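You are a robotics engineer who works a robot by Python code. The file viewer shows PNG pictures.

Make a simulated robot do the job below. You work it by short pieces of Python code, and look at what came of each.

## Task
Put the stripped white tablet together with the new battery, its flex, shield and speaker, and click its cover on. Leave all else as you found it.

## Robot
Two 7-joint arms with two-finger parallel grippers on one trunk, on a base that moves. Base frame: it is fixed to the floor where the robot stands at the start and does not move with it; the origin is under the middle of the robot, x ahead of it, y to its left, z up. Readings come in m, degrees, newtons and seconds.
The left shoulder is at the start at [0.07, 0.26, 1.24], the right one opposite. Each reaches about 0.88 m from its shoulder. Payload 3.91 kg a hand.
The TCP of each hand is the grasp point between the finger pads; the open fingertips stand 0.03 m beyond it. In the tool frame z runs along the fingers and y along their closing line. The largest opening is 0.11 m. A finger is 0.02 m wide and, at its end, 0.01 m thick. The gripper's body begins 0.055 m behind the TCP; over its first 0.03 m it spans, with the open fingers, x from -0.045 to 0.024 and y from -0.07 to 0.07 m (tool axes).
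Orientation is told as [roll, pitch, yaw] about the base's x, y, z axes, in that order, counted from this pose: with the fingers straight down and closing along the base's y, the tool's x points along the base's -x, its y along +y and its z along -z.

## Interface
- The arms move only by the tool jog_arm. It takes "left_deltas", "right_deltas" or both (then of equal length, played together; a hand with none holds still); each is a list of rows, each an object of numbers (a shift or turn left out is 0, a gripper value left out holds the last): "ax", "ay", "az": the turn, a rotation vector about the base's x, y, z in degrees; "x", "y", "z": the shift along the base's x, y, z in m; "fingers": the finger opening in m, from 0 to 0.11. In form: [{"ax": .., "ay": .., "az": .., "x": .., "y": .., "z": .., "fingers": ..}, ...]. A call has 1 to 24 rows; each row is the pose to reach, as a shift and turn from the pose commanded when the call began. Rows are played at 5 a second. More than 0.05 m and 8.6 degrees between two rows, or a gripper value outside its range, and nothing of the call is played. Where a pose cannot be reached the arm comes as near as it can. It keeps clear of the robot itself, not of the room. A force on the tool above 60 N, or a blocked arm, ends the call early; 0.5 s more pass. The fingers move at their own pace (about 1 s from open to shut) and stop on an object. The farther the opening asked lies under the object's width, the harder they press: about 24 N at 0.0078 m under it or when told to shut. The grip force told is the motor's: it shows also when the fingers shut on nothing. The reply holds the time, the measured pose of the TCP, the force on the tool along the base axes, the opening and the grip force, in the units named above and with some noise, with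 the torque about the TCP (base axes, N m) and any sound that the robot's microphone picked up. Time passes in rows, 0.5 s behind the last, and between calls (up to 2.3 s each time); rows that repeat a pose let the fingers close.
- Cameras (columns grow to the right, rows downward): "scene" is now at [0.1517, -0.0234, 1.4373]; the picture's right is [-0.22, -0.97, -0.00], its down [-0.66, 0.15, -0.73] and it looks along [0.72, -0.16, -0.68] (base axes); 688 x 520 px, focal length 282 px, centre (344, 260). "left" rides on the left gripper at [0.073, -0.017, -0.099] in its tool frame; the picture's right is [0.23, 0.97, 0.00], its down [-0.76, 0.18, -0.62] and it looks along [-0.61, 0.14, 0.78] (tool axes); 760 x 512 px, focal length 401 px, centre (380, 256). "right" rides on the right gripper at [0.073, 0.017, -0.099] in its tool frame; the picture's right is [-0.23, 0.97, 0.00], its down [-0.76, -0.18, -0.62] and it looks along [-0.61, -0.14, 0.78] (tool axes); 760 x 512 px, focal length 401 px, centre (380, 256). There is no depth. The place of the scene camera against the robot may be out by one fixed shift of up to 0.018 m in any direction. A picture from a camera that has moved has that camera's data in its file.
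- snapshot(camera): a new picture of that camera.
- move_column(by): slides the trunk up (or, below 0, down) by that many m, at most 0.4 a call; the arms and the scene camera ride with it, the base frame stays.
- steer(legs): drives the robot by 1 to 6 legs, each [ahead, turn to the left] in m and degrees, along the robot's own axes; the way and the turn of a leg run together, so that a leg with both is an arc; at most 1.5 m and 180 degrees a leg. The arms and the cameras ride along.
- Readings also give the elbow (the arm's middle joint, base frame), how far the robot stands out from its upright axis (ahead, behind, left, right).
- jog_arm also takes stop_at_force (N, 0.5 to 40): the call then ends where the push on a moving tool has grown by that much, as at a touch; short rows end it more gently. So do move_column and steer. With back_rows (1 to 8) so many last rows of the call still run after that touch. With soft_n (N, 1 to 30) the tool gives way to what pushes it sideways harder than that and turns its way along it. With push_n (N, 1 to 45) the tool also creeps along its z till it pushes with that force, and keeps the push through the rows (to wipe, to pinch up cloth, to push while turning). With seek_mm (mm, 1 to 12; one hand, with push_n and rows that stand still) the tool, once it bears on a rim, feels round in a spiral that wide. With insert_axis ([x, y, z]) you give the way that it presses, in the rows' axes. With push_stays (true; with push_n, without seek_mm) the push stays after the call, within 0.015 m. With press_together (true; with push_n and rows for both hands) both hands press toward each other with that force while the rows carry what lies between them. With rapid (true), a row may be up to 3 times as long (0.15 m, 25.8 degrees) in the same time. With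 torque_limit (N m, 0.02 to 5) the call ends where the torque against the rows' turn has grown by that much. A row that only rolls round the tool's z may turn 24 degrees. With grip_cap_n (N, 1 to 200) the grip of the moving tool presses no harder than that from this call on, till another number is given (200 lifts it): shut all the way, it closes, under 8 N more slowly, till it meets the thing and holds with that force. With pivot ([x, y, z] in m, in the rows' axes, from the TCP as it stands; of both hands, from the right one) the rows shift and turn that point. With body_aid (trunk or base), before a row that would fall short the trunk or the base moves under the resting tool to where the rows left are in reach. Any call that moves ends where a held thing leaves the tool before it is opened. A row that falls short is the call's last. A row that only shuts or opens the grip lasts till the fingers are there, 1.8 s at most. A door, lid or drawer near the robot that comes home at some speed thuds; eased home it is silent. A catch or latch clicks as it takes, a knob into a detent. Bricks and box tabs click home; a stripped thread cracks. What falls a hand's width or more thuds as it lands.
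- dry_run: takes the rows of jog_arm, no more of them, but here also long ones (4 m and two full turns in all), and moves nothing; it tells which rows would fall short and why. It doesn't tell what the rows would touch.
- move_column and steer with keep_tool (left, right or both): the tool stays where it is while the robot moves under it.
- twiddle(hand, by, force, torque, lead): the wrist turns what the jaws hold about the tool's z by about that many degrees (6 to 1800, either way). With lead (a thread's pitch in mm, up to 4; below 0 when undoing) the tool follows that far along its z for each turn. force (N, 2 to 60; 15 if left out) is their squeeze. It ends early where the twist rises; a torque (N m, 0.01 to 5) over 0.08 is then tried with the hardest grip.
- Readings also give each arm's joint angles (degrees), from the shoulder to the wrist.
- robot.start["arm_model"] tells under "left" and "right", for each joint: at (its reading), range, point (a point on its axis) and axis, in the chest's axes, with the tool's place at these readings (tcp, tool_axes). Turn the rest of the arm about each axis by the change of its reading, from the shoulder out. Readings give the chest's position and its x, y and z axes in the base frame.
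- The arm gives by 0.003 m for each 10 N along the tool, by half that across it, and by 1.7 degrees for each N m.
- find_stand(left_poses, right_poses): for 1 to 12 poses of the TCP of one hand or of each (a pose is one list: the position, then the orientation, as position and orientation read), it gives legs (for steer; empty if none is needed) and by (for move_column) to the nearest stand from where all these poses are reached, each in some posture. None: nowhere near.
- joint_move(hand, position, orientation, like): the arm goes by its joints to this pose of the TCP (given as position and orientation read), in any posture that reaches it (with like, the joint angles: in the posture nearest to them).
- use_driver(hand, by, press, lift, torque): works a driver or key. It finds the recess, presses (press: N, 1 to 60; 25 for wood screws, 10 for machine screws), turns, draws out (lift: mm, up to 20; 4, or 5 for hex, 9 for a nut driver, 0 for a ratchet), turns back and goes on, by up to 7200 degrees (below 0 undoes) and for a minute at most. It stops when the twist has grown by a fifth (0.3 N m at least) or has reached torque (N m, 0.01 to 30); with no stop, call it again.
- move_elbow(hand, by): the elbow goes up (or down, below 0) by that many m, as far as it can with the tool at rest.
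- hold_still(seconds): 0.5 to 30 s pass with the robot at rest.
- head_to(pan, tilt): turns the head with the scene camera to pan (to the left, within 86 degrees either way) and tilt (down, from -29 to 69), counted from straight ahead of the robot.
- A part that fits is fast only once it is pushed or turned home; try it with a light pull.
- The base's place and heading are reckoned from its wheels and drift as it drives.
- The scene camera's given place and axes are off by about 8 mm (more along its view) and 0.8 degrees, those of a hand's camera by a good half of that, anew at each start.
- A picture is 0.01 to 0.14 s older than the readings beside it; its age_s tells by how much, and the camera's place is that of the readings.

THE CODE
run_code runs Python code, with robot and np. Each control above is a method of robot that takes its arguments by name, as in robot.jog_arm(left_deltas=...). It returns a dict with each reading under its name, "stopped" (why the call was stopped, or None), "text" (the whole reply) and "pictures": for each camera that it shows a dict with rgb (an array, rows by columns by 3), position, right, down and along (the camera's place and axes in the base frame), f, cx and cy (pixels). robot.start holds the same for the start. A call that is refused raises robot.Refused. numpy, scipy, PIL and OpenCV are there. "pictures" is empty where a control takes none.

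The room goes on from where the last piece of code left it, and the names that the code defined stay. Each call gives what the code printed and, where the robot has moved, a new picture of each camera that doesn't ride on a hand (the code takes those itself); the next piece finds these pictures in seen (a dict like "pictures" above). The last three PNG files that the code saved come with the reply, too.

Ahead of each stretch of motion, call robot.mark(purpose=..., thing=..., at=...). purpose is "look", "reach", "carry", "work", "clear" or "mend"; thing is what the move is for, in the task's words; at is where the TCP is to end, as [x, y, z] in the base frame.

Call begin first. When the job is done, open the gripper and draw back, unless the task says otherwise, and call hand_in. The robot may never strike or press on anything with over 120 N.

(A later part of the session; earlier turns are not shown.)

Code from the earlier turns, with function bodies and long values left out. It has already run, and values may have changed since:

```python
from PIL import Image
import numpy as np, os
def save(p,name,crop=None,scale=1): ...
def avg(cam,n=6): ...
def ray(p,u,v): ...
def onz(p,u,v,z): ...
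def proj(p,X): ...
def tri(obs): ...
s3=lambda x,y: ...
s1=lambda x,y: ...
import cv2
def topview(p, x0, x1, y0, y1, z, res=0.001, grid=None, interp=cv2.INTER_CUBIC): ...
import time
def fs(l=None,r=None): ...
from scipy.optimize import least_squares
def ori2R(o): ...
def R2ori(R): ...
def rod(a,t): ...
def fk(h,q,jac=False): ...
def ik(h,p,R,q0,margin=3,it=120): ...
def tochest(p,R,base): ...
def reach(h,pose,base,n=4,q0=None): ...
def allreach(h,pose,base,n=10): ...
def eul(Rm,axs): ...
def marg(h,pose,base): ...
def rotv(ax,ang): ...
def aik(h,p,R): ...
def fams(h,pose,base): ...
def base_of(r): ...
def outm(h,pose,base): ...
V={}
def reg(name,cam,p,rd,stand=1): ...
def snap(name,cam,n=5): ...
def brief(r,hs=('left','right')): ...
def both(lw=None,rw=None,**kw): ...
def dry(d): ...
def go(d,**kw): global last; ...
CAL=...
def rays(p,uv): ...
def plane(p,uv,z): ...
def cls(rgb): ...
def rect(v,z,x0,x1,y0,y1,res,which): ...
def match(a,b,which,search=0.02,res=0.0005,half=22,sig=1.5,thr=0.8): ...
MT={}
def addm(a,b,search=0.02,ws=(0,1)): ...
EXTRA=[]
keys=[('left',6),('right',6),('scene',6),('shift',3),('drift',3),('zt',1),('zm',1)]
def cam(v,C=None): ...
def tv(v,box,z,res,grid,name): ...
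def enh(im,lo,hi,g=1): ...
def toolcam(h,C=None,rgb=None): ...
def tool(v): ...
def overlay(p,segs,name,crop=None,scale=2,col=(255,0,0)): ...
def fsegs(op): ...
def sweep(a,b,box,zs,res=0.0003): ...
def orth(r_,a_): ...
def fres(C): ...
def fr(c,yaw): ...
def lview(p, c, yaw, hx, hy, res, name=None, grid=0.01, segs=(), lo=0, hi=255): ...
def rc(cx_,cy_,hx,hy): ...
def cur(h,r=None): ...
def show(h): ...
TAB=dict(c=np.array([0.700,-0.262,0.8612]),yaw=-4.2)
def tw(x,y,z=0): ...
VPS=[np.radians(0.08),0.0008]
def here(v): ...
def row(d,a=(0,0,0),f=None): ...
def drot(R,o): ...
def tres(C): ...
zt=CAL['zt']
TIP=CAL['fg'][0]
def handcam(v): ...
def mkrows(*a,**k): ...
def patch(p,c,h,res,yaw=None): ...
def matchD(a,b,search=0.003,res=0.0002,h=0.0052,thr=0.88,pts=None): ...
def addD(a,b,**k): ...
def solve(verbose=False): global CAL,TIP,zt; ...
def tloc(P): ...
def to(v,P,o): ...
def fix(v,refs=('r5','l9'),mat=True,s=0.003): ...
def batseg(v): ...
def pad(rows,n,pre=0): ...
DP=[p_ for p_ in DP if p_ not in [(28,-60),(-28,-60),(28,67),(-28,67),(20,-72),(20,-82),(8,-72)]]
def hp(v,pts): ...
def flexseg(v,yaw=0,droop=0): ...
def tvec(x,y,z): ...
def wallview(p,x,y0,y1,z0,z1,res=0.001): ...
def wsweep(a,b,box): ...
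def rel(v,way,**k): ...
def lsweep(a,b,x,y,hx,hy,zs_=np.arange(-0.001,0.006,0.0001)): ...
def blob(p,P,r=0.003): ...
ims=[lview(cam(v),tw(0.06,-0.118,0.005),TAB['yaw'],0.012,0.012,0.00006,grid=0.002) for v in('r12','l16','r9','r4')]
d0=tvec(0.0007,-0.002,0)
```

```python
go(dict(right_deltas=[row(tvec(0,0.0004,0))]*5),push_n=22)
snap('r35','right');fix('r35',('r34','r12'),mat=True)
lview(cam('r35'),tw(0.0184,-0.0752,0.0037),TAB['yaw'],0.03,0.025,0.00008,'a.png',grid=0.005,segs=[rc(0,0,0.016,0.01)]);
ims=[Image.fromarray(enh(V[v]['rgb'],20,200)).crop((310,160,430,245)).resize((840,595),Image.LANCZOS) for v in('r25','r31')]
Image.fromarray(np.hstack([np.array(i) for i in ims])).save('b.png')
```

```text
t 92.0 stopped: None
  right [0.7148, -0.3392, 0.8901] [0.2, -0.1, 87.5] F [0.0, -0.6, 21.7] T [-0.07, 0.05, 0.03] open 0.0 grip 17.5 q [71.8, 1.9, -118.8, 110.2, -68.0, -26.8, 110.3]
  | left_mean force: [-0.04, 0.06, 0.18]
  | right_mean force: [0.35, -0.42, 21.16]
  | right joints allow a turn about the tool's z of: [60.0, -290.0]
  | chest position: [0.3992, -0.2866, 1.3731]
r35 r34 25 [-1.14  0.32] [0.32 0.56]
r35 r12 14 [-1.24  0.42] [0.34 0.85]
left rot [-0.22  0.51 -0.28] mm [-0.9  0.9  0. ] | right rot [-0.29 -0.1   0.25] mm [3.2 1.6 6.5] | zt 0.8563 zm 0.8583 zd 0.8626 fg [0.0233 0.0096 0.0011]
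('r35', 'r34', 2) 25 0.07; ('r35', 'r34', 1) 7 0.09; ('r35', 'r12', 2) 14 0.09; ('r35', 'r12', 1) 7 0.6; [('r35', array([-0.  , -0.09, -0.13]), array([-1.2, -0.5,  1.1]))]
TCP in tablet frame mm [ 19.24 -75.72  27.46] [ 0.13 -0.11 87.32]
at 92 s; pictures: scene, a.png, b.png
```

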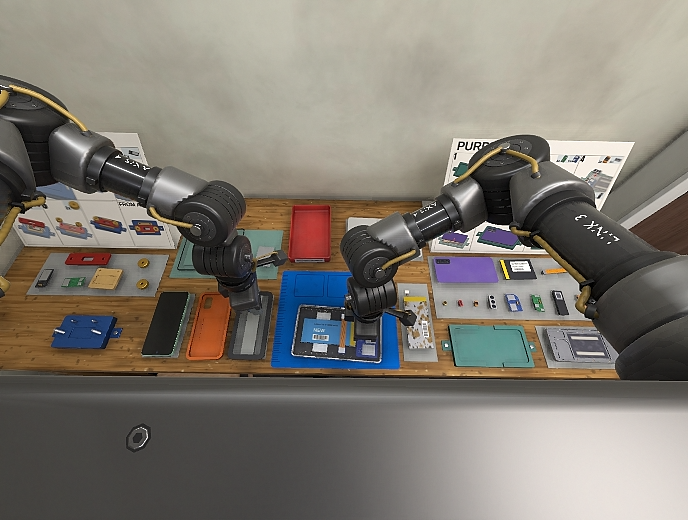

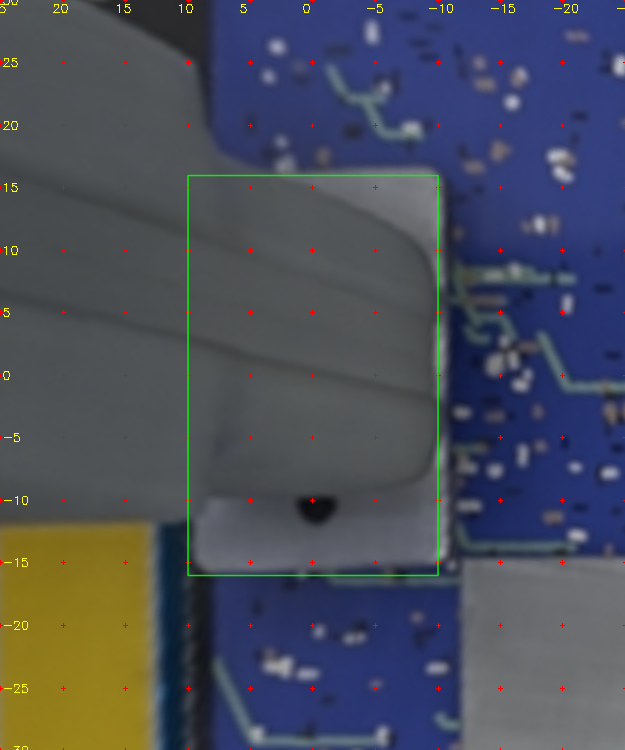

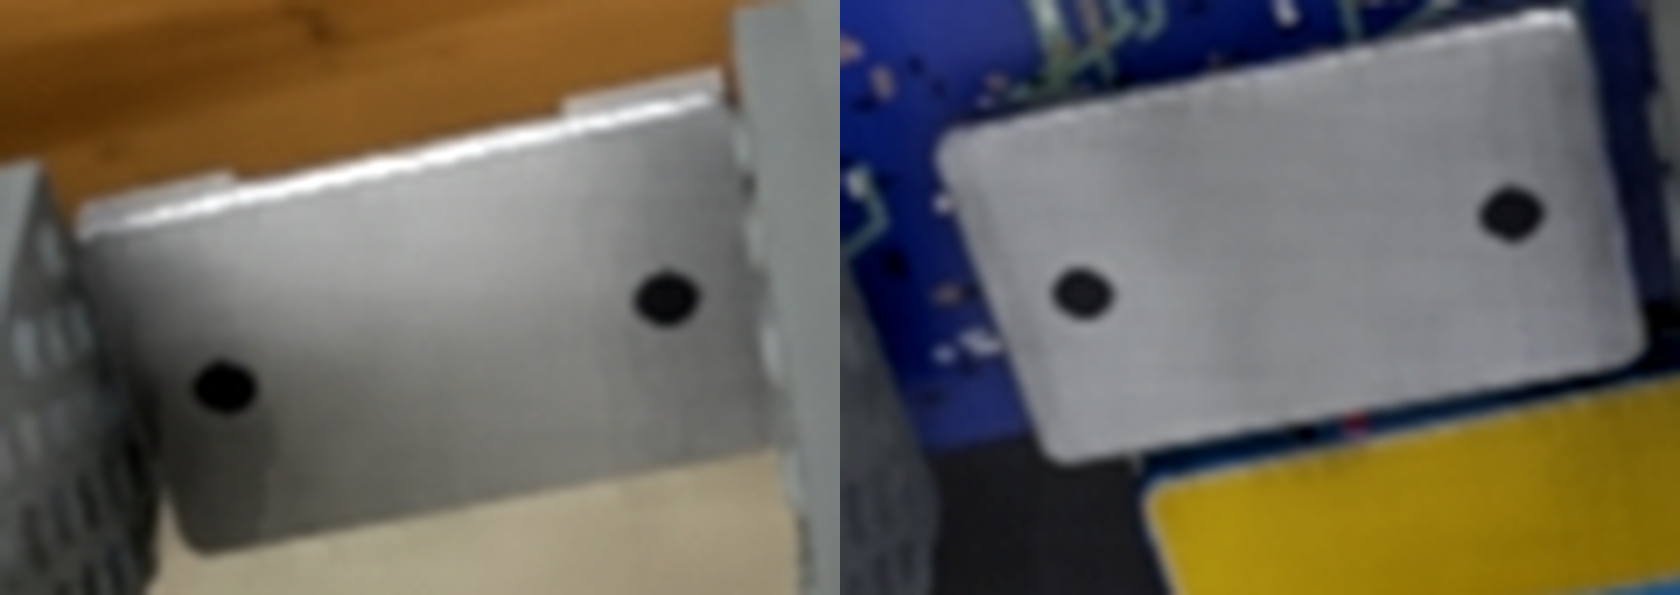

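```python
robot.mark(purpose='mend',thing='shield',at=list(tw(0.0187,-0.0755,0.04)))
pR,RR=cur('right')
rows=[row([0,0,0.008])]
N=22
for k in range(1,N+1):
    u=k/N;rows.append(row(tvec(-0.0005*u,0,0.008+0.018*min(1,u*4)),[0,0,178.5*u],0.042))
rows.append(rows[-1])
d=dict(right_deltas=rows);t=robot.dry_run(**d)['text'];print(t)
if 'every row' in t:
    go(d)
    snap('r36','right',10);fix('r36',('l20','r12','l16'),mat=False);save(V['r36'],'r.png',None,2)
    Image.fromarray(enh(V['r36']['rgb'],10,200)).crop((310,110,440,210)).resize((1300,1000),Image.LANCZOS).save('b.png')
```

```text
every row is in reach
t 97.1 stopped: None
  right [0.7133, -0.3403, 0.9088] [0.0, -0.2, -93.7] F [0.3, -0.2, 0.1] T [0.0, 0.01, 0.0] open 0.042 grip 0.1 q [80.8, -3.1, -127.6, 114.6, -59.0, -23.1, -61.9]
  | right joints allow a turn about the tool's z of: [240.0, -110.0]
  | chest position: [0.4006, -0.2857, 1.3713]
r36 l20 3 [-1.2   0.36] [0.04 0.17]
r36 r12 9 [-1.41  0.04] [1.24 1.12]
r36 l16 few
left rot [-0.22  0.52 -0.27] mm [-1.   0.9  0. ] | right rot [-0.28 -0.11  0.25] mm [3.2 1.6 6.5] | zt 0.8563 zm 0.8582 zd 0.8625 fg [0.0233 0.0096 0.0011]
('r36', 'l20', 2) 3 0.13; ('r36', 'r12', 2) 9 0.29; [('r36', array([ 0.03,  0.02, -0.05]), array([-1. ,  0.1,  0.3]))]
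TCP in tablet frame mm [ 17.93 -78.26  45.21] [  0.01  -0.03 -93.84]
at 97 s; pictures: scene, r.png, b.png
```

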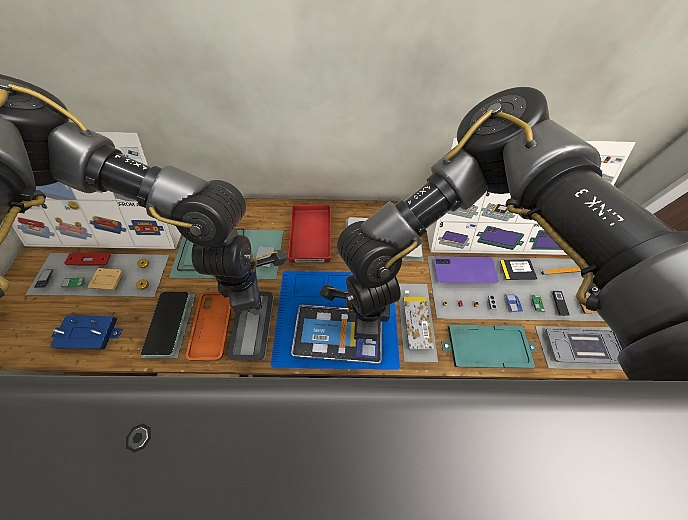

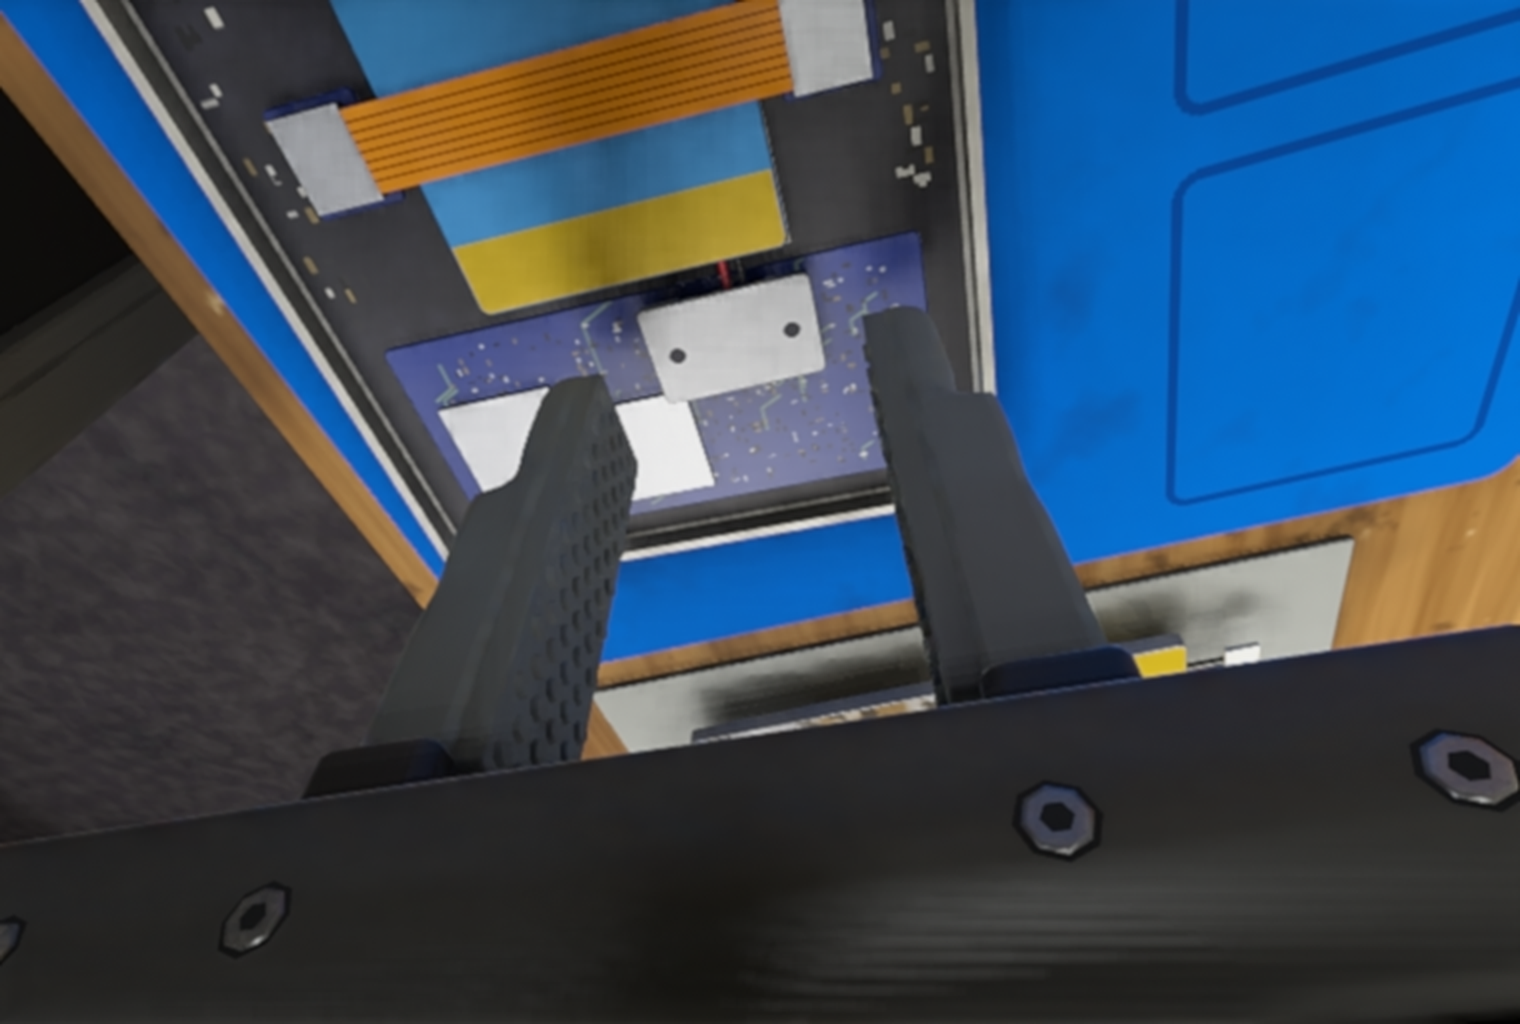

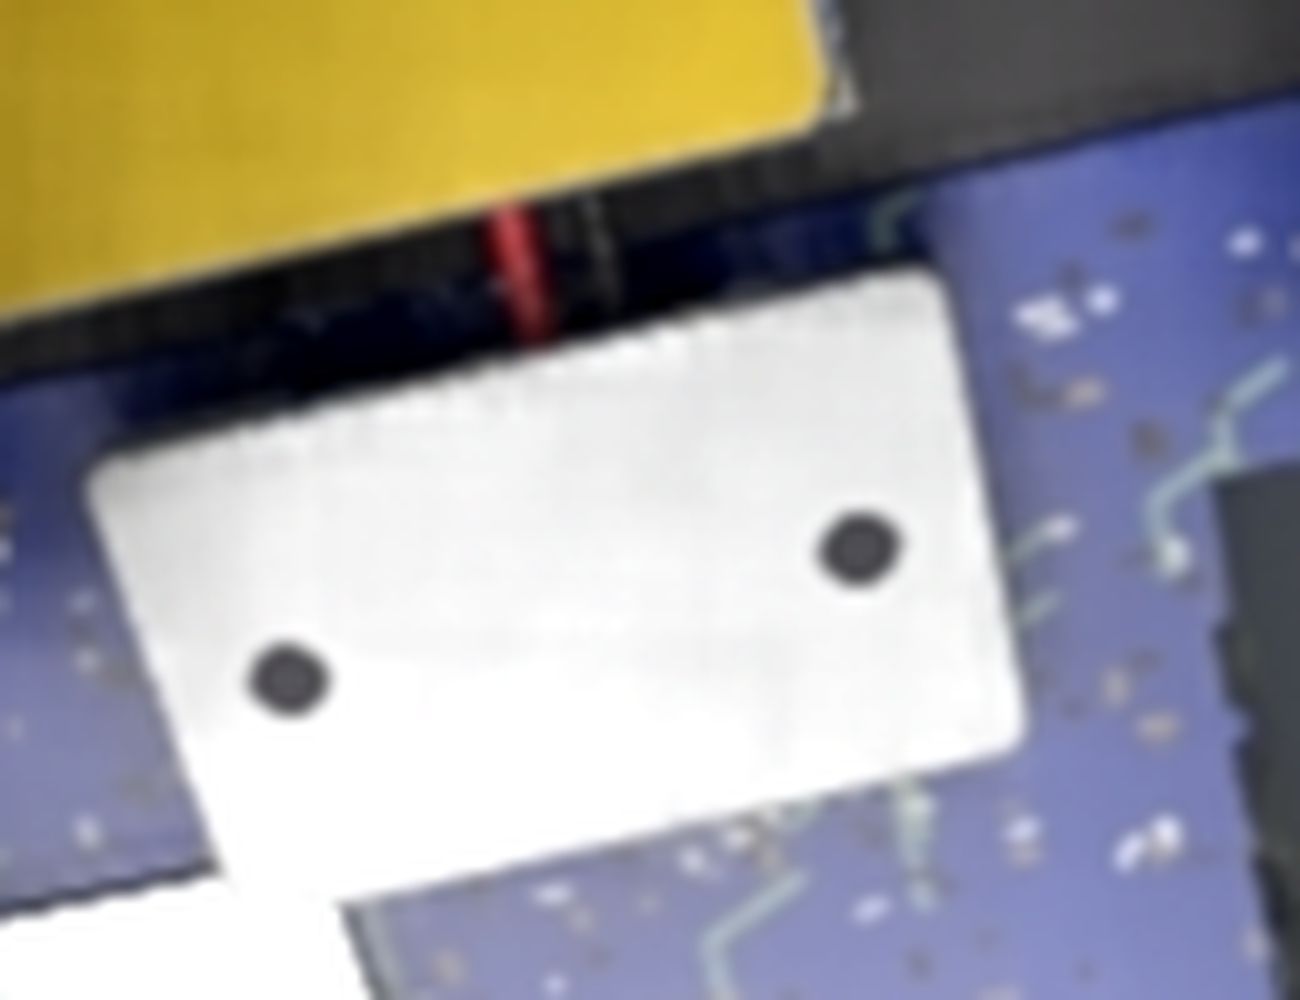

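```python
DP0=list(DP)
DP=[p_ for p_ in DP0 if not(-5<p_[0]<40 and p_[1]<-60) and not(abs(p_[0])==46)]+[(45,-70),(45,-80),(45,-92),(30,-98),(15,-98),(-15,-75),(-30,-72)]
for k in [k for k in MT if k[0]=='r36']:MT.pop(k)
fix('r36',('l20','r12','r5','l16'),mat=True)
ims=[lview(cam('r36'),tw(0.0184,-0.0752,z),TAB['yaw'],0.025,0.02,0.00007,grid=0.005,segs=[rc(0,0,0.016,0.01)],lo=lo,hi=hi) for z,lo,hi in((0.0038,0,255),(0.0038,0,70),(0.0004,0,120))]
Image.fromarray(np.hstack(ims)).save('a.png')
a,b=[blob(cam('r36'),tw(0.0187+s*0.011,-0.077,0.0038),0.004) for s in(1,-1)];print(tloc(a)*1e3,tloc(b)*1e3,np.linalg.norm(a-b)*1e3)
```

```text
r36 l20 few
r36 r12 3 [0.47 2.04] [0.29 1.15]
r36 r5 3 [0.67 1.81] [0.84 1.07]
r36 l16 few
left rot [-0.21  0.51 -0.27] mm [-0.9  0.9  0. ] | right rot [-0.28 -0.1   0.25] mm [3.2 1.6 6.5] | zt 0.8563 zm 0.8583 zd 0.8625 fg [0.0233 0.0096 0.0011]
('r36', 'r12', 2) 3 2.23; ('r36', 'r12', 1) 5 0.1; ('r36', 'r5', 2) 3 2.16; ('r36', 'r5', 1) 5 0.09; ('r36', 'l16', 1) 4 0.24; [('r36', array([ 0.02, -0.02,  0.04]), array([-0. ,  0.3,  1.1]))]
TCP in tablet frame mm [ 19.05 -77.99  46.  ] [  0.05  -0.03 -93.75]
[ 28.4229 -77.2435   3.8   ] [  6.1717 -77.6809   3.8   ] 22.25552924252233
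at 97 s; pictures: a.png
```

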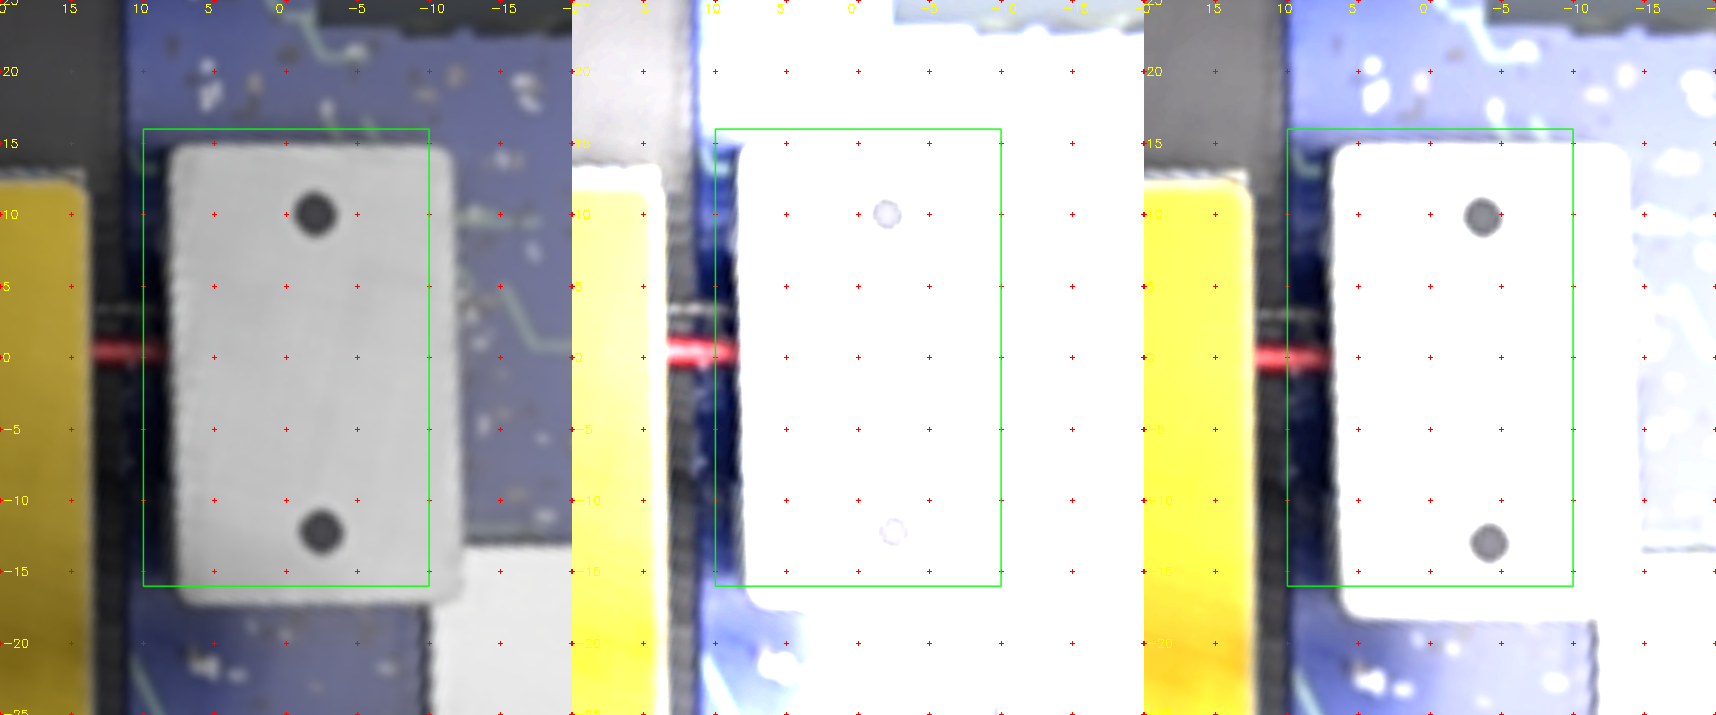

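```python
def patch(p,c,h,res,yaw=None):
    m=0.002;im=lview(p,c,TAB['yaw'] if yaw is None else yaw,h+m,h+m,res,grid=None).astype(np.float32);g=np.log(im.mean(2)+15)
    g=cv2.GaussianBlur(g,(0,0),0.0004/res)-cv2.GaussianBlur(g,(0,0),0.002/res);k=int(round(m/res));return g[k:-k,k:-k]*1.5
for k in [k for k in MT if k[0]=='r36' and k[2]==2]:MT.pop(k)
DP=[(53,y) for y in(-21,-30,-40,-46,-52,-57)]+[(-53,y) for y in(-12,-22,-32,-42,-52)]+[(45,-72),(40,-72),(-12,-75),(-30,-72),(-42,-76),(-50,-66),(51,-66),(20,-98),(12,-100),(30,-97)]
for b in('r5','r12','l16','l20','r31'):
    ua,ub,D=matchD('r36',b,h=0.004,thr=0.7);print(b,D.round(2).tolist())
```

```text
r5 [[53.0, -46.0, -1.22, -0.41, 0.98], [53.0, -52.0, -1.24, -0.44, 0.98], [53.0, -57.0, -1.31, -0.46, 0.98], [-53.0, -52.0, -1.02, -0.06, 0.75], [40.0, -72.0, -1.19, 0.55, 0.96], [-12.0, -75.0, -0.99, 0.78, 0.84], [-42.0, -76.0, -0.75, 1.51, 0.74], [-50.0, -66.0, -0.98, 1.27, 0.92], [51.0, -66.0, -1.44, 0.4, 0.93]]
r12 [[53.0, -46.0, -1.33, -0.52, 0.88], [53.0, -52.0, -1.37, -0.43, 0.96], [53.0, -57.0, -1.44, -0.45, 0.98], [-53.0, -12.0, -0.9, -0.04, 0.94], [-53.0, -22.0, -0.89, -0.21, 0.96], [-53.0, -32.0, -0.92, -0.18, 0.96], [-53.0, -42.0, -0.95, -0.22, 0.97], [-53.0, -52.0, -0.96, -0.13, 0.99], [40.0, -72.0, -1.08, 0.7, 0.95], [-12.0, -75.0, -0.9, 0.92, 0.81], [-42.0, -76.0, -0.72, 1.64, 0.71], [-50.0, -66.0, -0.92, 1.31, 0.94], [51.0, -66.0, -1.12, 0.72, 0.92]]
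l16 [[53.0, -46.0, -1.03, -0.22, 0.86], [53.0, -52.0, -1.07, -0.13, 0.97], [53.0, -57.0, -1.17, -0.07, 0.97], [-53.0, -12.0, -1.42, -0.75, 0.9], [-53.0, -52.0, -0.59, 0.17, 0.9], [40.0, -72.0, -1.71, -0.03, 0.95], [51.0, -66.0, -1.99, -0.18, 0.93]]
l20 [[-53.0, -12.0, -0.65, 0.18, 0.91], [-53.0, -22.0, -0.71, -0.4, 0.73], [-53.0, -52.0, -0.64, 0.13, 0.82], [-12.0, -75.0, -0.81, 0.42, 0.84], [-42.0, -76.0, -0.6, 0.54, 0.99], [-50.0, -66.0, -0.39, 0.18, 0.97]]
r31 [[-53.0, -12.0, -0.93, -0.05, 0.93], [-53.0, -22.0, -0.89, -0.2, 0.96], [-53.0, -32.0, -0.89, -0.17, 0.97], [-53.0, -42.0, -0.91, -0.25, 0.96], [-53.0, -52.0, -0.94, -0.17, 0.99], [-50.0, -66.0, -0.84, 1.35, 0.94]]
at 97 s; pictures: none, as the robot has not moved
```

```python
keys.append(('zp',1));CAL['zp']=CAL['zd']+0.0004
def splitD(k):
    ua,ub=MT.pop(k);L=tloc(plane(cam(k[0]),ua,CAL['zd']))*1e3
    pcb=L[:,1]<-64;bits=(abs(L[:,0])>50)&~pcb|((L[:,1]>0)&~pcb)
    if bits.sum()>=2:MT[k]=(ua[bits],ub[bits])
    if pcb.sum()>=2:MT[(k[0],k[1],3)]=(ua[pcb],ub[pcb])
for k in [k for k in MT if k[2]==2]:splitD(k)
def addD(a,b,**k):
    ua,ub,D=matchD(a,b,**k)
    if len(ua)>=3: MT[(a,b,2)]=(ua,ub);splitD((a,b,2))
def solve(verbose=False):
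    global CAL,zt,TIP
    vs=sorted({v for k in MT for v in k[:2]})
    def unpack(x):
        C={};i=0
        for k,n in keys: C[k]=x[i:i+n] if n>1 else x[i];i+=n
        C['vp']={v:x[i+6*j:i+6*j+6] for j,v in enumerate(vs)};return C
    x0=np.concatenate([np.atleast_1d(CAL[k]) for k,n in keys]+[CAL.get('vp',{}).get(v,np.zeros(6)) for v in vs])
    def parts(C):
        cs={v:cam(v,C) for v in vs};out={}
        for (a,b,w),(ua,ub) in MT.items():
            z=C[('zt','zm','zd','zp')[w]];Pa=plane(cs[a],ua,z);Pb=plane(cs[b],ub,z)
            sa=np.linalg.norm(Pa-cs[a]['position'],axis=1)/cs[a]['f'];sb=np.linalg.norm(Pb-cs[b]['position'],axis=1)/cs[b]['f']
            out[(a,b,w)]=((Pa-Pb)[:,:2],0.25*np.hypot(sa,sb)[:,None]*max(1,np.sqrt(len(ua)/20)))
        return out
    def f(x):
        C=unpack(x);R_=[]
        for e,s in parts(C).values():
            u=(e/s).ravel();R_.append(np.sign(u)*np.sqrt(4*np.log1p(u*u/4)))
        for h in('left','right'):R_+= [C[h][:3]/np.radians(0.4),C[h][3:]/0.004]
        R_+=[C['scene'][:3]/np.radians(0.7),C['scene'][3:]/0.008,C['shift']/0.01,C['drift']/0.03,[(C['zm']-C['zt']-0.002)/0.003,(C['zd']-C['zm']-0.004)/0.003]]
        for v in vs:R_+=[C['vp'][v][:3]/VPS[0],C['vp'][v][3:]/VPS[1]]
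        for g in EXTRA:R_.append(np.ravel(g(C)))
        return np.concatenate(R_)
    s=least_squares(f,x0,x_scale=1e-3,max_nfev=10);CAL=unpack(s.x);zt=CAL['zt'];TIP=CAL['fg'][0]
    print('zt %.4f zm %.4f zd %.4f zp %.4f'%(CAL['zt'],CAL['zm'],CAL['zd'],CAL['zp']),'fg',CAL['fg'])
    if verbose:
        print([(k[0],k[1],k[2],len(e),round(float(np.median(np.linalg.norm(e,axis=1))*1e3),2)) for k,(e,s_) in parts(CAL).items() if k[0] in verbose])
DP=[(53,y) for y in(72,60,48,34,22,12,0,-10,-21,-30,-40,-46,-52,-57)]+[(-53,y) for y in(66,56,40,27,18,8,-2,-12,-22,-32,-42,-52)]+[(47,5),(-47,5),(47,37),(-47,37)]+[(43,-72),(-12,-75),(-30,-72),(-42,-72),(-50,-66),(51,-66),(20,-98),(12,-100),(30,-97),(22,-106),(42,-92)]
for b in('r5','r12','l16','l20','r31'):addD('r36',b,h=0.004,thr=0.8)
t0=time.time();solve(['r36']);TAB['c'][2]=CAL['zd'];print(time.time()-t0)
print(tloc(here('r36')[0])*1e3,R2ori(here('r36')[1]))
ZS=CAL['zp']-CAL['zd']+0.0033
ims=[lview(cam(v),tw(0.0184,-0.0752,z),TAB['yaw'],0.025,0.02,0.00007,grid=0.005,segs=[rc(0,0,0.016,0.01),rc(0,0,0.005,0.004)]) for v,z in(('r36',ZS),('r35',ZS),('r5',0.001))]
Image.fromarray(np.hstack(ims)).save('a.png')
for v,c in(('r36',(0.0165,-0.0775)),('r31',(0.018,-0.0742))):
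    a,b=[blob(cam(v),tw(c[0]+s*0.011,c[1],ZS),0.0035) for s in(1,-1)];print(tloc(a)*1e3,tloc(b)*1e3,np.linalg.norm(a-b)*1e3)
```

```text
zt 0.8563 zm 0.8582 zd 0.8621 zp 0.8634 fg [0.0233 0.0096 0.0011]
[('r36', 'r12', 1, 5, 0.5), ('r36', 'r5', 1, 5, 0.41), ('r36', 'l16', 1, 4, 0.43), ('r36', 'r5', 2, 3, 0.77), ('r36', 'r5', 3, 3, 0.59), ('r36', 'r12', 2, 8, 0.1), ('r36', 'r12', 3, 3, 0.41), ('r36', 'l16', 2, 5, 0.77), ('r36', 'l20', 2, 2, 0.11), ('r36', 'l20', 3, 2, 0.19), ('r36', 'r31', 2, 5, 0.07)]
37.999215841293335
[ 18.4504 -77.855   47.017 ] [  0.1472  -0.0194 -93.7441]
[ 27.8764 -77.1509   4.6518] [  5.6086 -77.575    4.6518] 22.27185414688427
[ 28.9035 -74.8954   4.6518] [  7.0378 -74.3234   4.6518] 21.87317464685545
at 97 s; pictures: a.png
```

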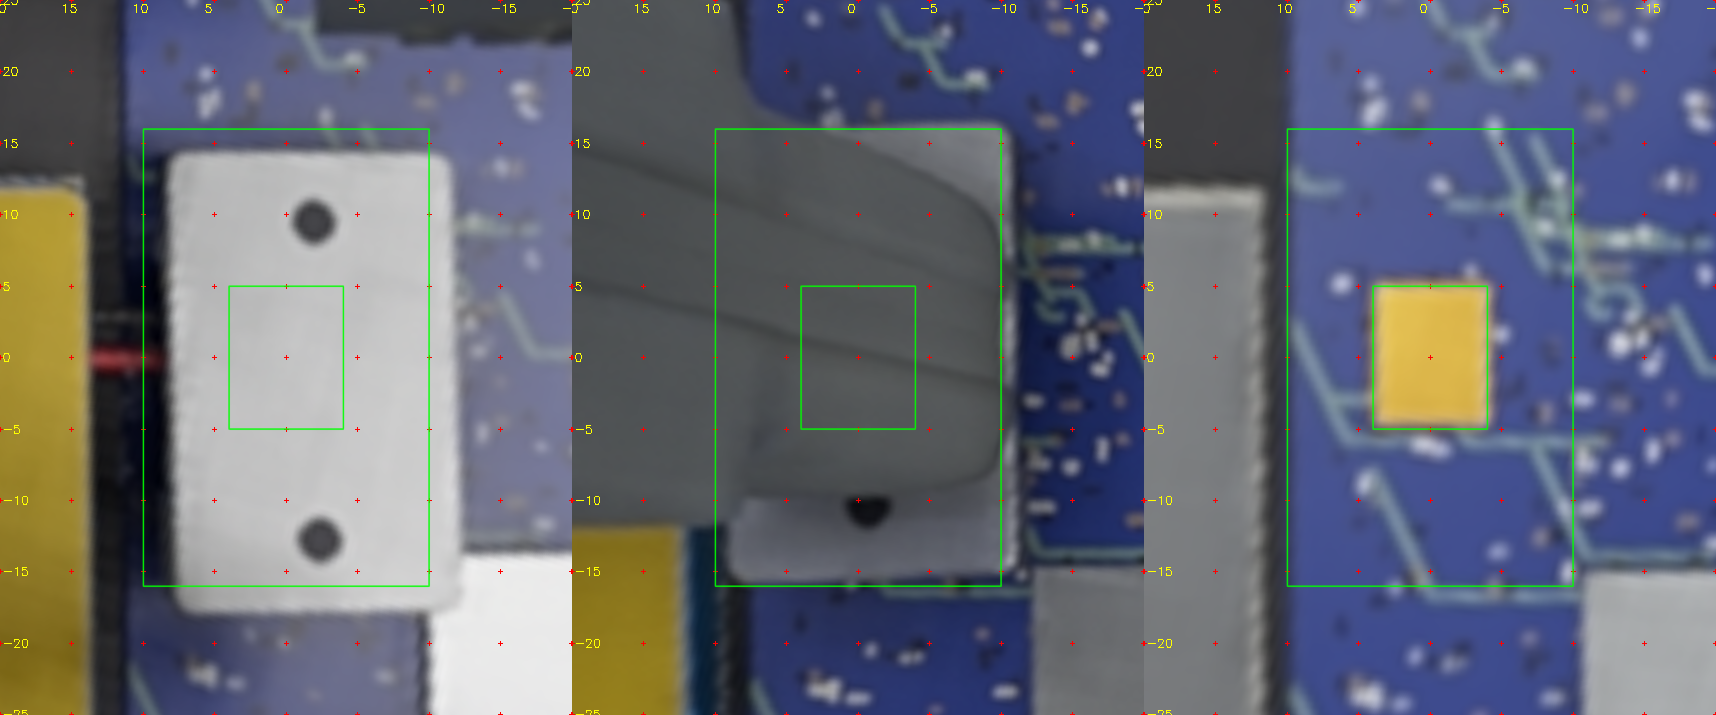

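```python
def quick(v,refs,**k):
    # fit only this picture's pose
    for b in refs: addD(v,b,h=0.0045,thr=0.8,**k)
    ks=[q for q in MT if q[0]==v];Pb={q:plane(cam(q[1]),MT[q][1],CAL[('zt','zm','zd','zp')[q[2]]]) for q in ks}
    def f(e):
        CAL['vp'][v]=e;c=cam(v);R_=[e[:3]/VPS[0],e[3:]/0.0012]
        for q in ks:
            u=((plane(c,MT[q][0],Pb[q][0,2])-Pb[q])[:,:2]/0.00015).ravel();R_.append(np.sign(u)*np.sqrt(4*np.log1p(u*u/4)))
        return np.concatenate(R_)
    e=np.zeros(6)
    def g(e):
        CAL['vp'][v]=e;c=cam(v);return np.concatenate([e[:3]/VPS[0],e[3:]/0.0012]+[((plane(c,MT[q][0],Pb[q][0,2])-Pb[q])[:,:2]/0.0006).ravel() for q in ks])
    e=least_squares(g,e,x_scale=1e-3,loss='soft_l1').x
    s=least_squares(f,e,x_scale=1e-3);CAL['vp'][v]=s.x;p,R=here(v)
    print(v,'n',sum(len(Pb[q]) for q in ks),'med',round(float(np.median(abs(s.fun[6:]))*0.15),2),'TCP mm',(tloc(p)*1e3).round(2),R2ori(R).round(2))
dd,a=to('r36',tw(0.0167,-0.0782,0.0275),[0,0,-93.4]);print(dd,a);a=[0,0,a[2]]
go(dict(right_deltas=[row(dd*0.4,a,0.039),row(dd*0.75,a),row(dd*0.92,a),row(dd,a),row(dd,a)]))
snap('r37','right');quick('r37',('r36','r12'))
lview(handcam('r37'),[0,0,-TIP+0.001],0,0.02,0.03,0.00008,'a.png',segs=[rc(0,0,0.01,0.016)]);
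```

```text
[-0.0018 -0.0002 -0.0195] [0.0285 0.1458 0.3441]
t 98.4 stopped: None
  right [0.7133, -0.3399, 0.8897] [0.0, -0.2, -93.7] F [0.5, -0.1, 0.6] T [0.01, -0.01, -0.02] open 0.0388 grip 0.1 q [78.2, -3.1, -128.9, 111.6, -57.8, -24.3, -64.4]
  | right joints allow a turn about the tool's z of: [240.0, -110.0]
  | chest position: [0.4006, -0.286, 1.3713]
r37 n 21 med 0.05 TCP mm [ 17.13 -77.7   26.81] [  0.02  -0.12 -93.84]
at 98 s; pictures: scene, a.png
```

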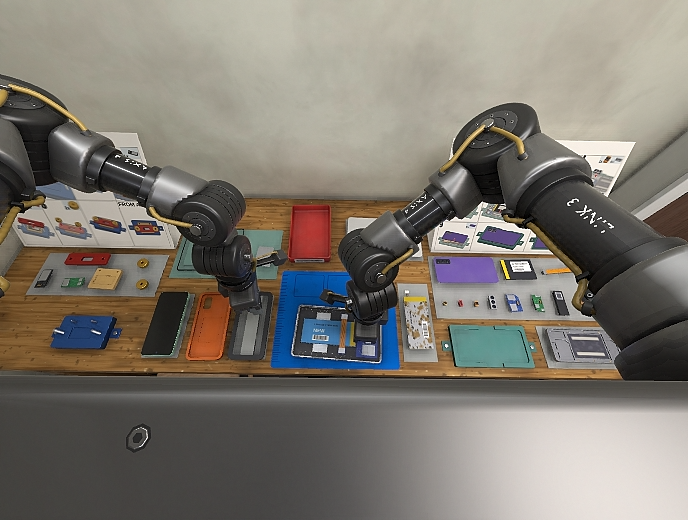

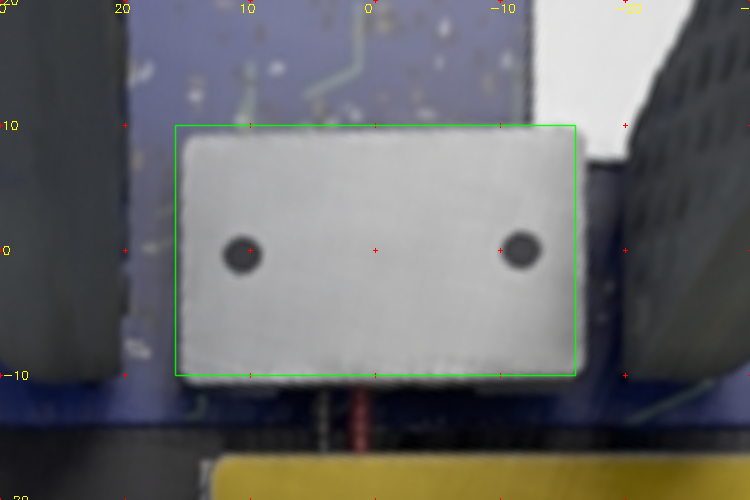

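```python
for v in('r36','r37'):
    a,b=[blob(cam(v),tw(0.0167+s*0.011,-0.0774,ZS),0.0035) for s in(1,-1)];print(tloc(a)*1e3,tloc(b)*1e3,np.linalg.norm(a-b)*1e3)
d0=tvec(-0.0004,-0.0003,-0.0005)
go(dict(right_deltas=[row(d0),row(d0,f=0.027),row(d0,f=0.027),row(d0+[0,0,0.004]),row(d0+[0,0,0.012])]))
snap('r38','right')
a,b=[blob(handcam('r38'),[0.0,s*0.011,-TIP+0.002],0.004) for s in(1,-1)];print(a*1e3,b*1e3,np.linalg.norm(a-b)*1e3)
lview(handcam('r38'),[0,0,-TIP+0.002],0,0.02,0.03,0.00008,'a.png',segs=[rc(0,0,0.01,0.016)]);save(V['r38'],'r.png',(240,60,520,300),5)
```

```text
[ 27.8765 -77.1507   4.6518] [  5.6086 -77.575    4.6518] 22.271907170637224
[ 27.7871 -77.1779   4.6518] [  5.5117 -77.7173   4.6518] 22.2818737561811
t 100.3 stopped: None
  right [0.7122, -0.3407, 0.9014] [0.0, -0.2, -93.7] F [0.8, -0.2, -0.3] T [0.03, 0.04, 0.01] open 0.0311 grip 11.9 q [79.6, -3.0, -128.0, 113.3, -58.7, -23.6, -63.0]
  | right joints allow a turn about the tool's z of: [240.0, -110.0]
  | chest position: [0.4006, -0.2858, 1.3713]
[ -0.9306  11.0732 -21.3413] [ -0.255  -11.1178 -21.3413] 22.201327031879167
at 100 s; pictures: scene, a.png, r.png
```

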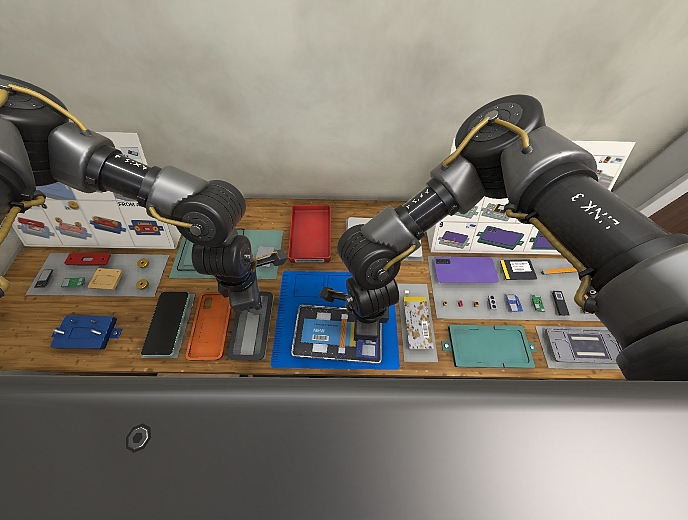

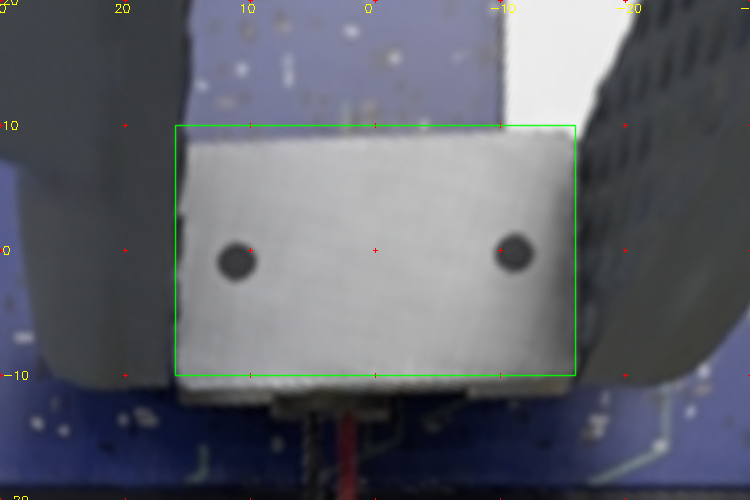

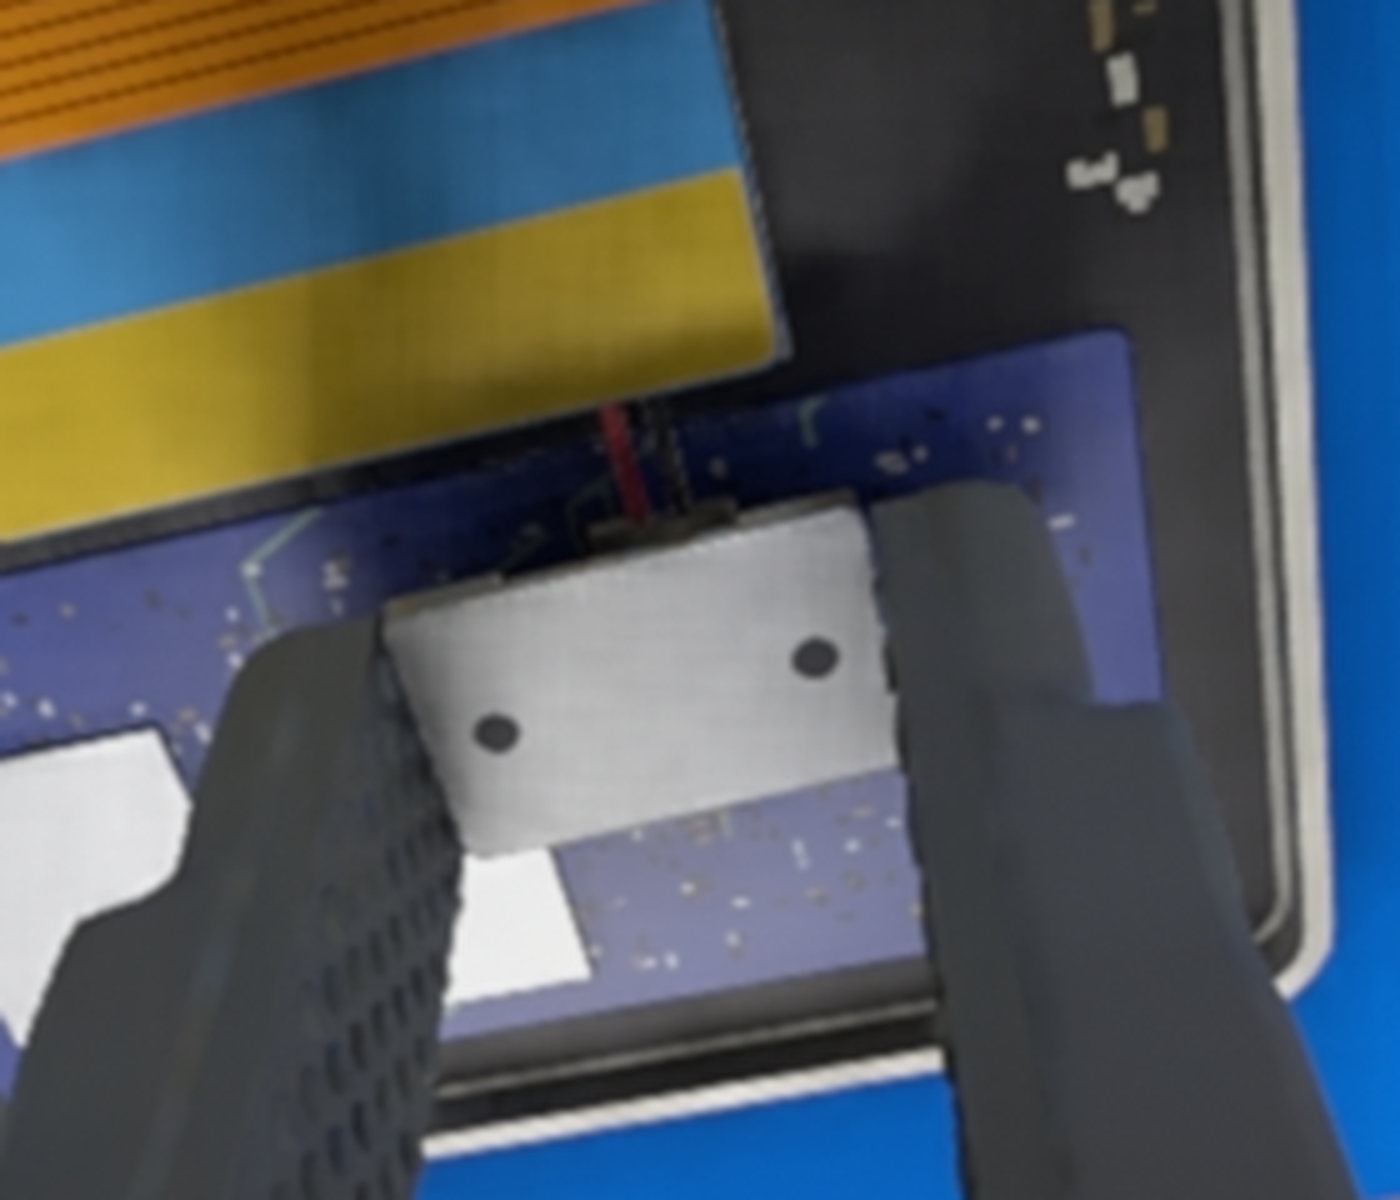

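```python
quick('r38',('r36','r37'))
p,R=here('r38');dd=tw(0.0184,-0.0738,0.033)-p;print(dd)
N=22;rows=[row(dd*[u,u,0]+[0,0,0.006*np.sin(np.pi*u)+dd[2]*u**3],[0,0,-180.4*u]) for u in np.arange(1,N+1)/N]
rows+=[rows[-1]]*2
d=dict(right_deltas=rows);t=robot.dry_run(**d)['text'];print(t)
if 'every row' in t:
    go(d);snap('r39','right');quick('r39',('r31','r12'))
    lview(cam('r39'),tw(0.0184,-0.0752,0.013),TAB['yaw'],0.025,0.02,0.00007,'a.png',grid=0.005,segs=[rc(0,0,0.016,0.01)]);
```

```text
r38 n 22 med 0.04 TCP mm [ 18.01 -77.61  37.96] [ -0.11  -0.09 -93.86]
[ 0.0007  0.0038 -0.005 ]
every row is in reach
t 105.4 stopped: None
  right [0.7127, -0.3361, 0.8969] [0.0, -0.1, 85.9] F [-1.1, -0.3, -0.8] T [0.02, 0.01, 0.0] open 0.0311 grip 11.6 q [72.2, 1.2, -118.3, 111.4, -69.3, -26.9, 113.9]
  | left_mean force: [-0.05, 0.24, 0.09]
  | right_mean force: [-0.08, 0.18, -0.12]
  | right joints allow a turn about the tool's z of: [60.0, -290.0]
  | chest position: [0.4006, -0.2861, 1.3708]
r39 n 42 med 0.04 TCP mm [ 17.38 -73.02  32.86] [-0.04 -0.19 85.74]
at 105 s; pictures: scene, a.png
```

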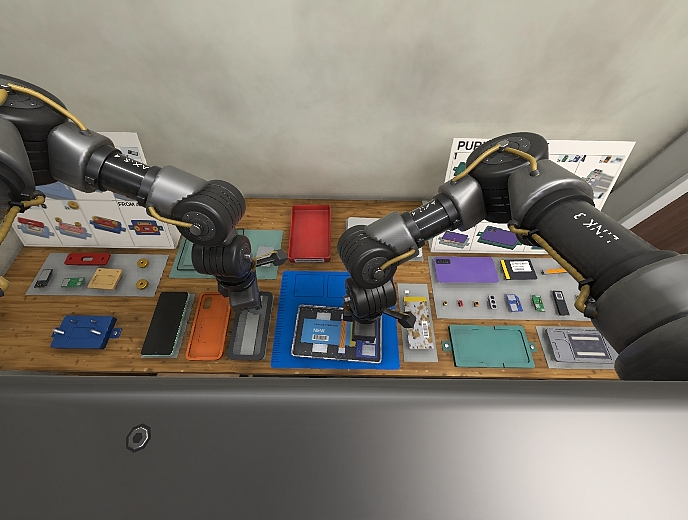

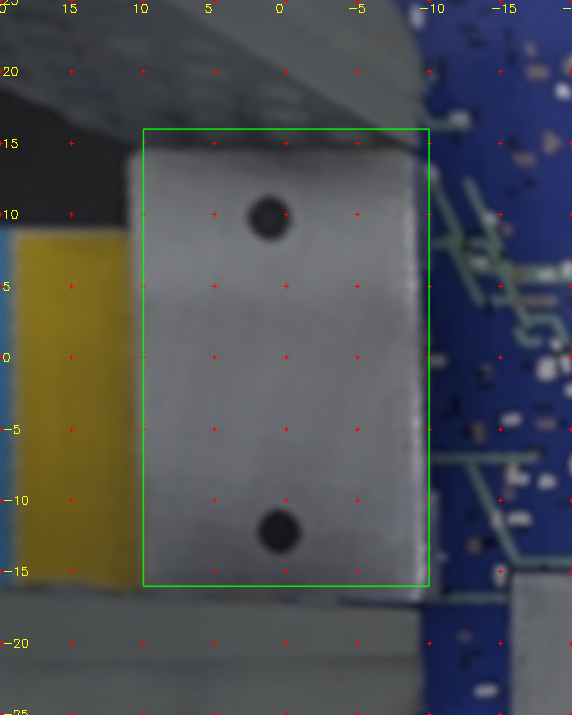

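```python
d0=tvec(0.001,-0.0009,0)
zz=[0.002,0.004,0.0058]+[0.0058+0.0008*k for k in range(1,13)]
go(dict(right_deltas=[row(d0+[0,0,-z]) for z in zz]),stop_at_force=7)
snap('r40','right');quick('r40',('r39','r12'))
lview(cam('r40'),tw(0.0184,-0.0752,ZS),TAB['yaw'],0.025,0.02,0.00007,'a.png',grid=0.005,segs=[rc(0,0,0.016,0.01)]);
a,b=[blob(handcam('r40'),[-0.001,s*0.011,-TIP+0.0033],0.004) for s in(1,-1)];print(a*1e3,b*1e3,np.linalg.norm(a-b)*1e3)
```

```text
t 107.7 stopped: stopped in row 9 (right hand): the force on the tool changed by as much as was asked; the commanded pose now lies on the row's line, as far along as the tool got
  right [0.7126, -0.3372, 0.8883] [0.1, -0.1, 86.0] F [-0.5, 0.9, 0.6] T [0.01, -0.03, -0.01] open 0.0311 grip 11.8 q [71.4, 1.6, -118.6, 110.4, -68.6, -27.4, 112.3]
  | right joints allow a turn about the tool's z of: [60.0, -290.0]
  | chest position: [0.4002, -0.2856, 1.3719]
  | stopped in row 9 (right hand): the force on the tool changed by as much as was asked; the commanded pose now lies on the row's line, as far along as the tool got
r40 n 41 med 0.03 TCP mm [ 18.29 -74.48  25.88] [ 0.01 -0.16 85.86]
[ -0.9486  11.0668 -20.0413] [ -0.8674 -10.8833 -20.0413] 21.95020240548753
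at 108 s; pictures: scene, a.png
```

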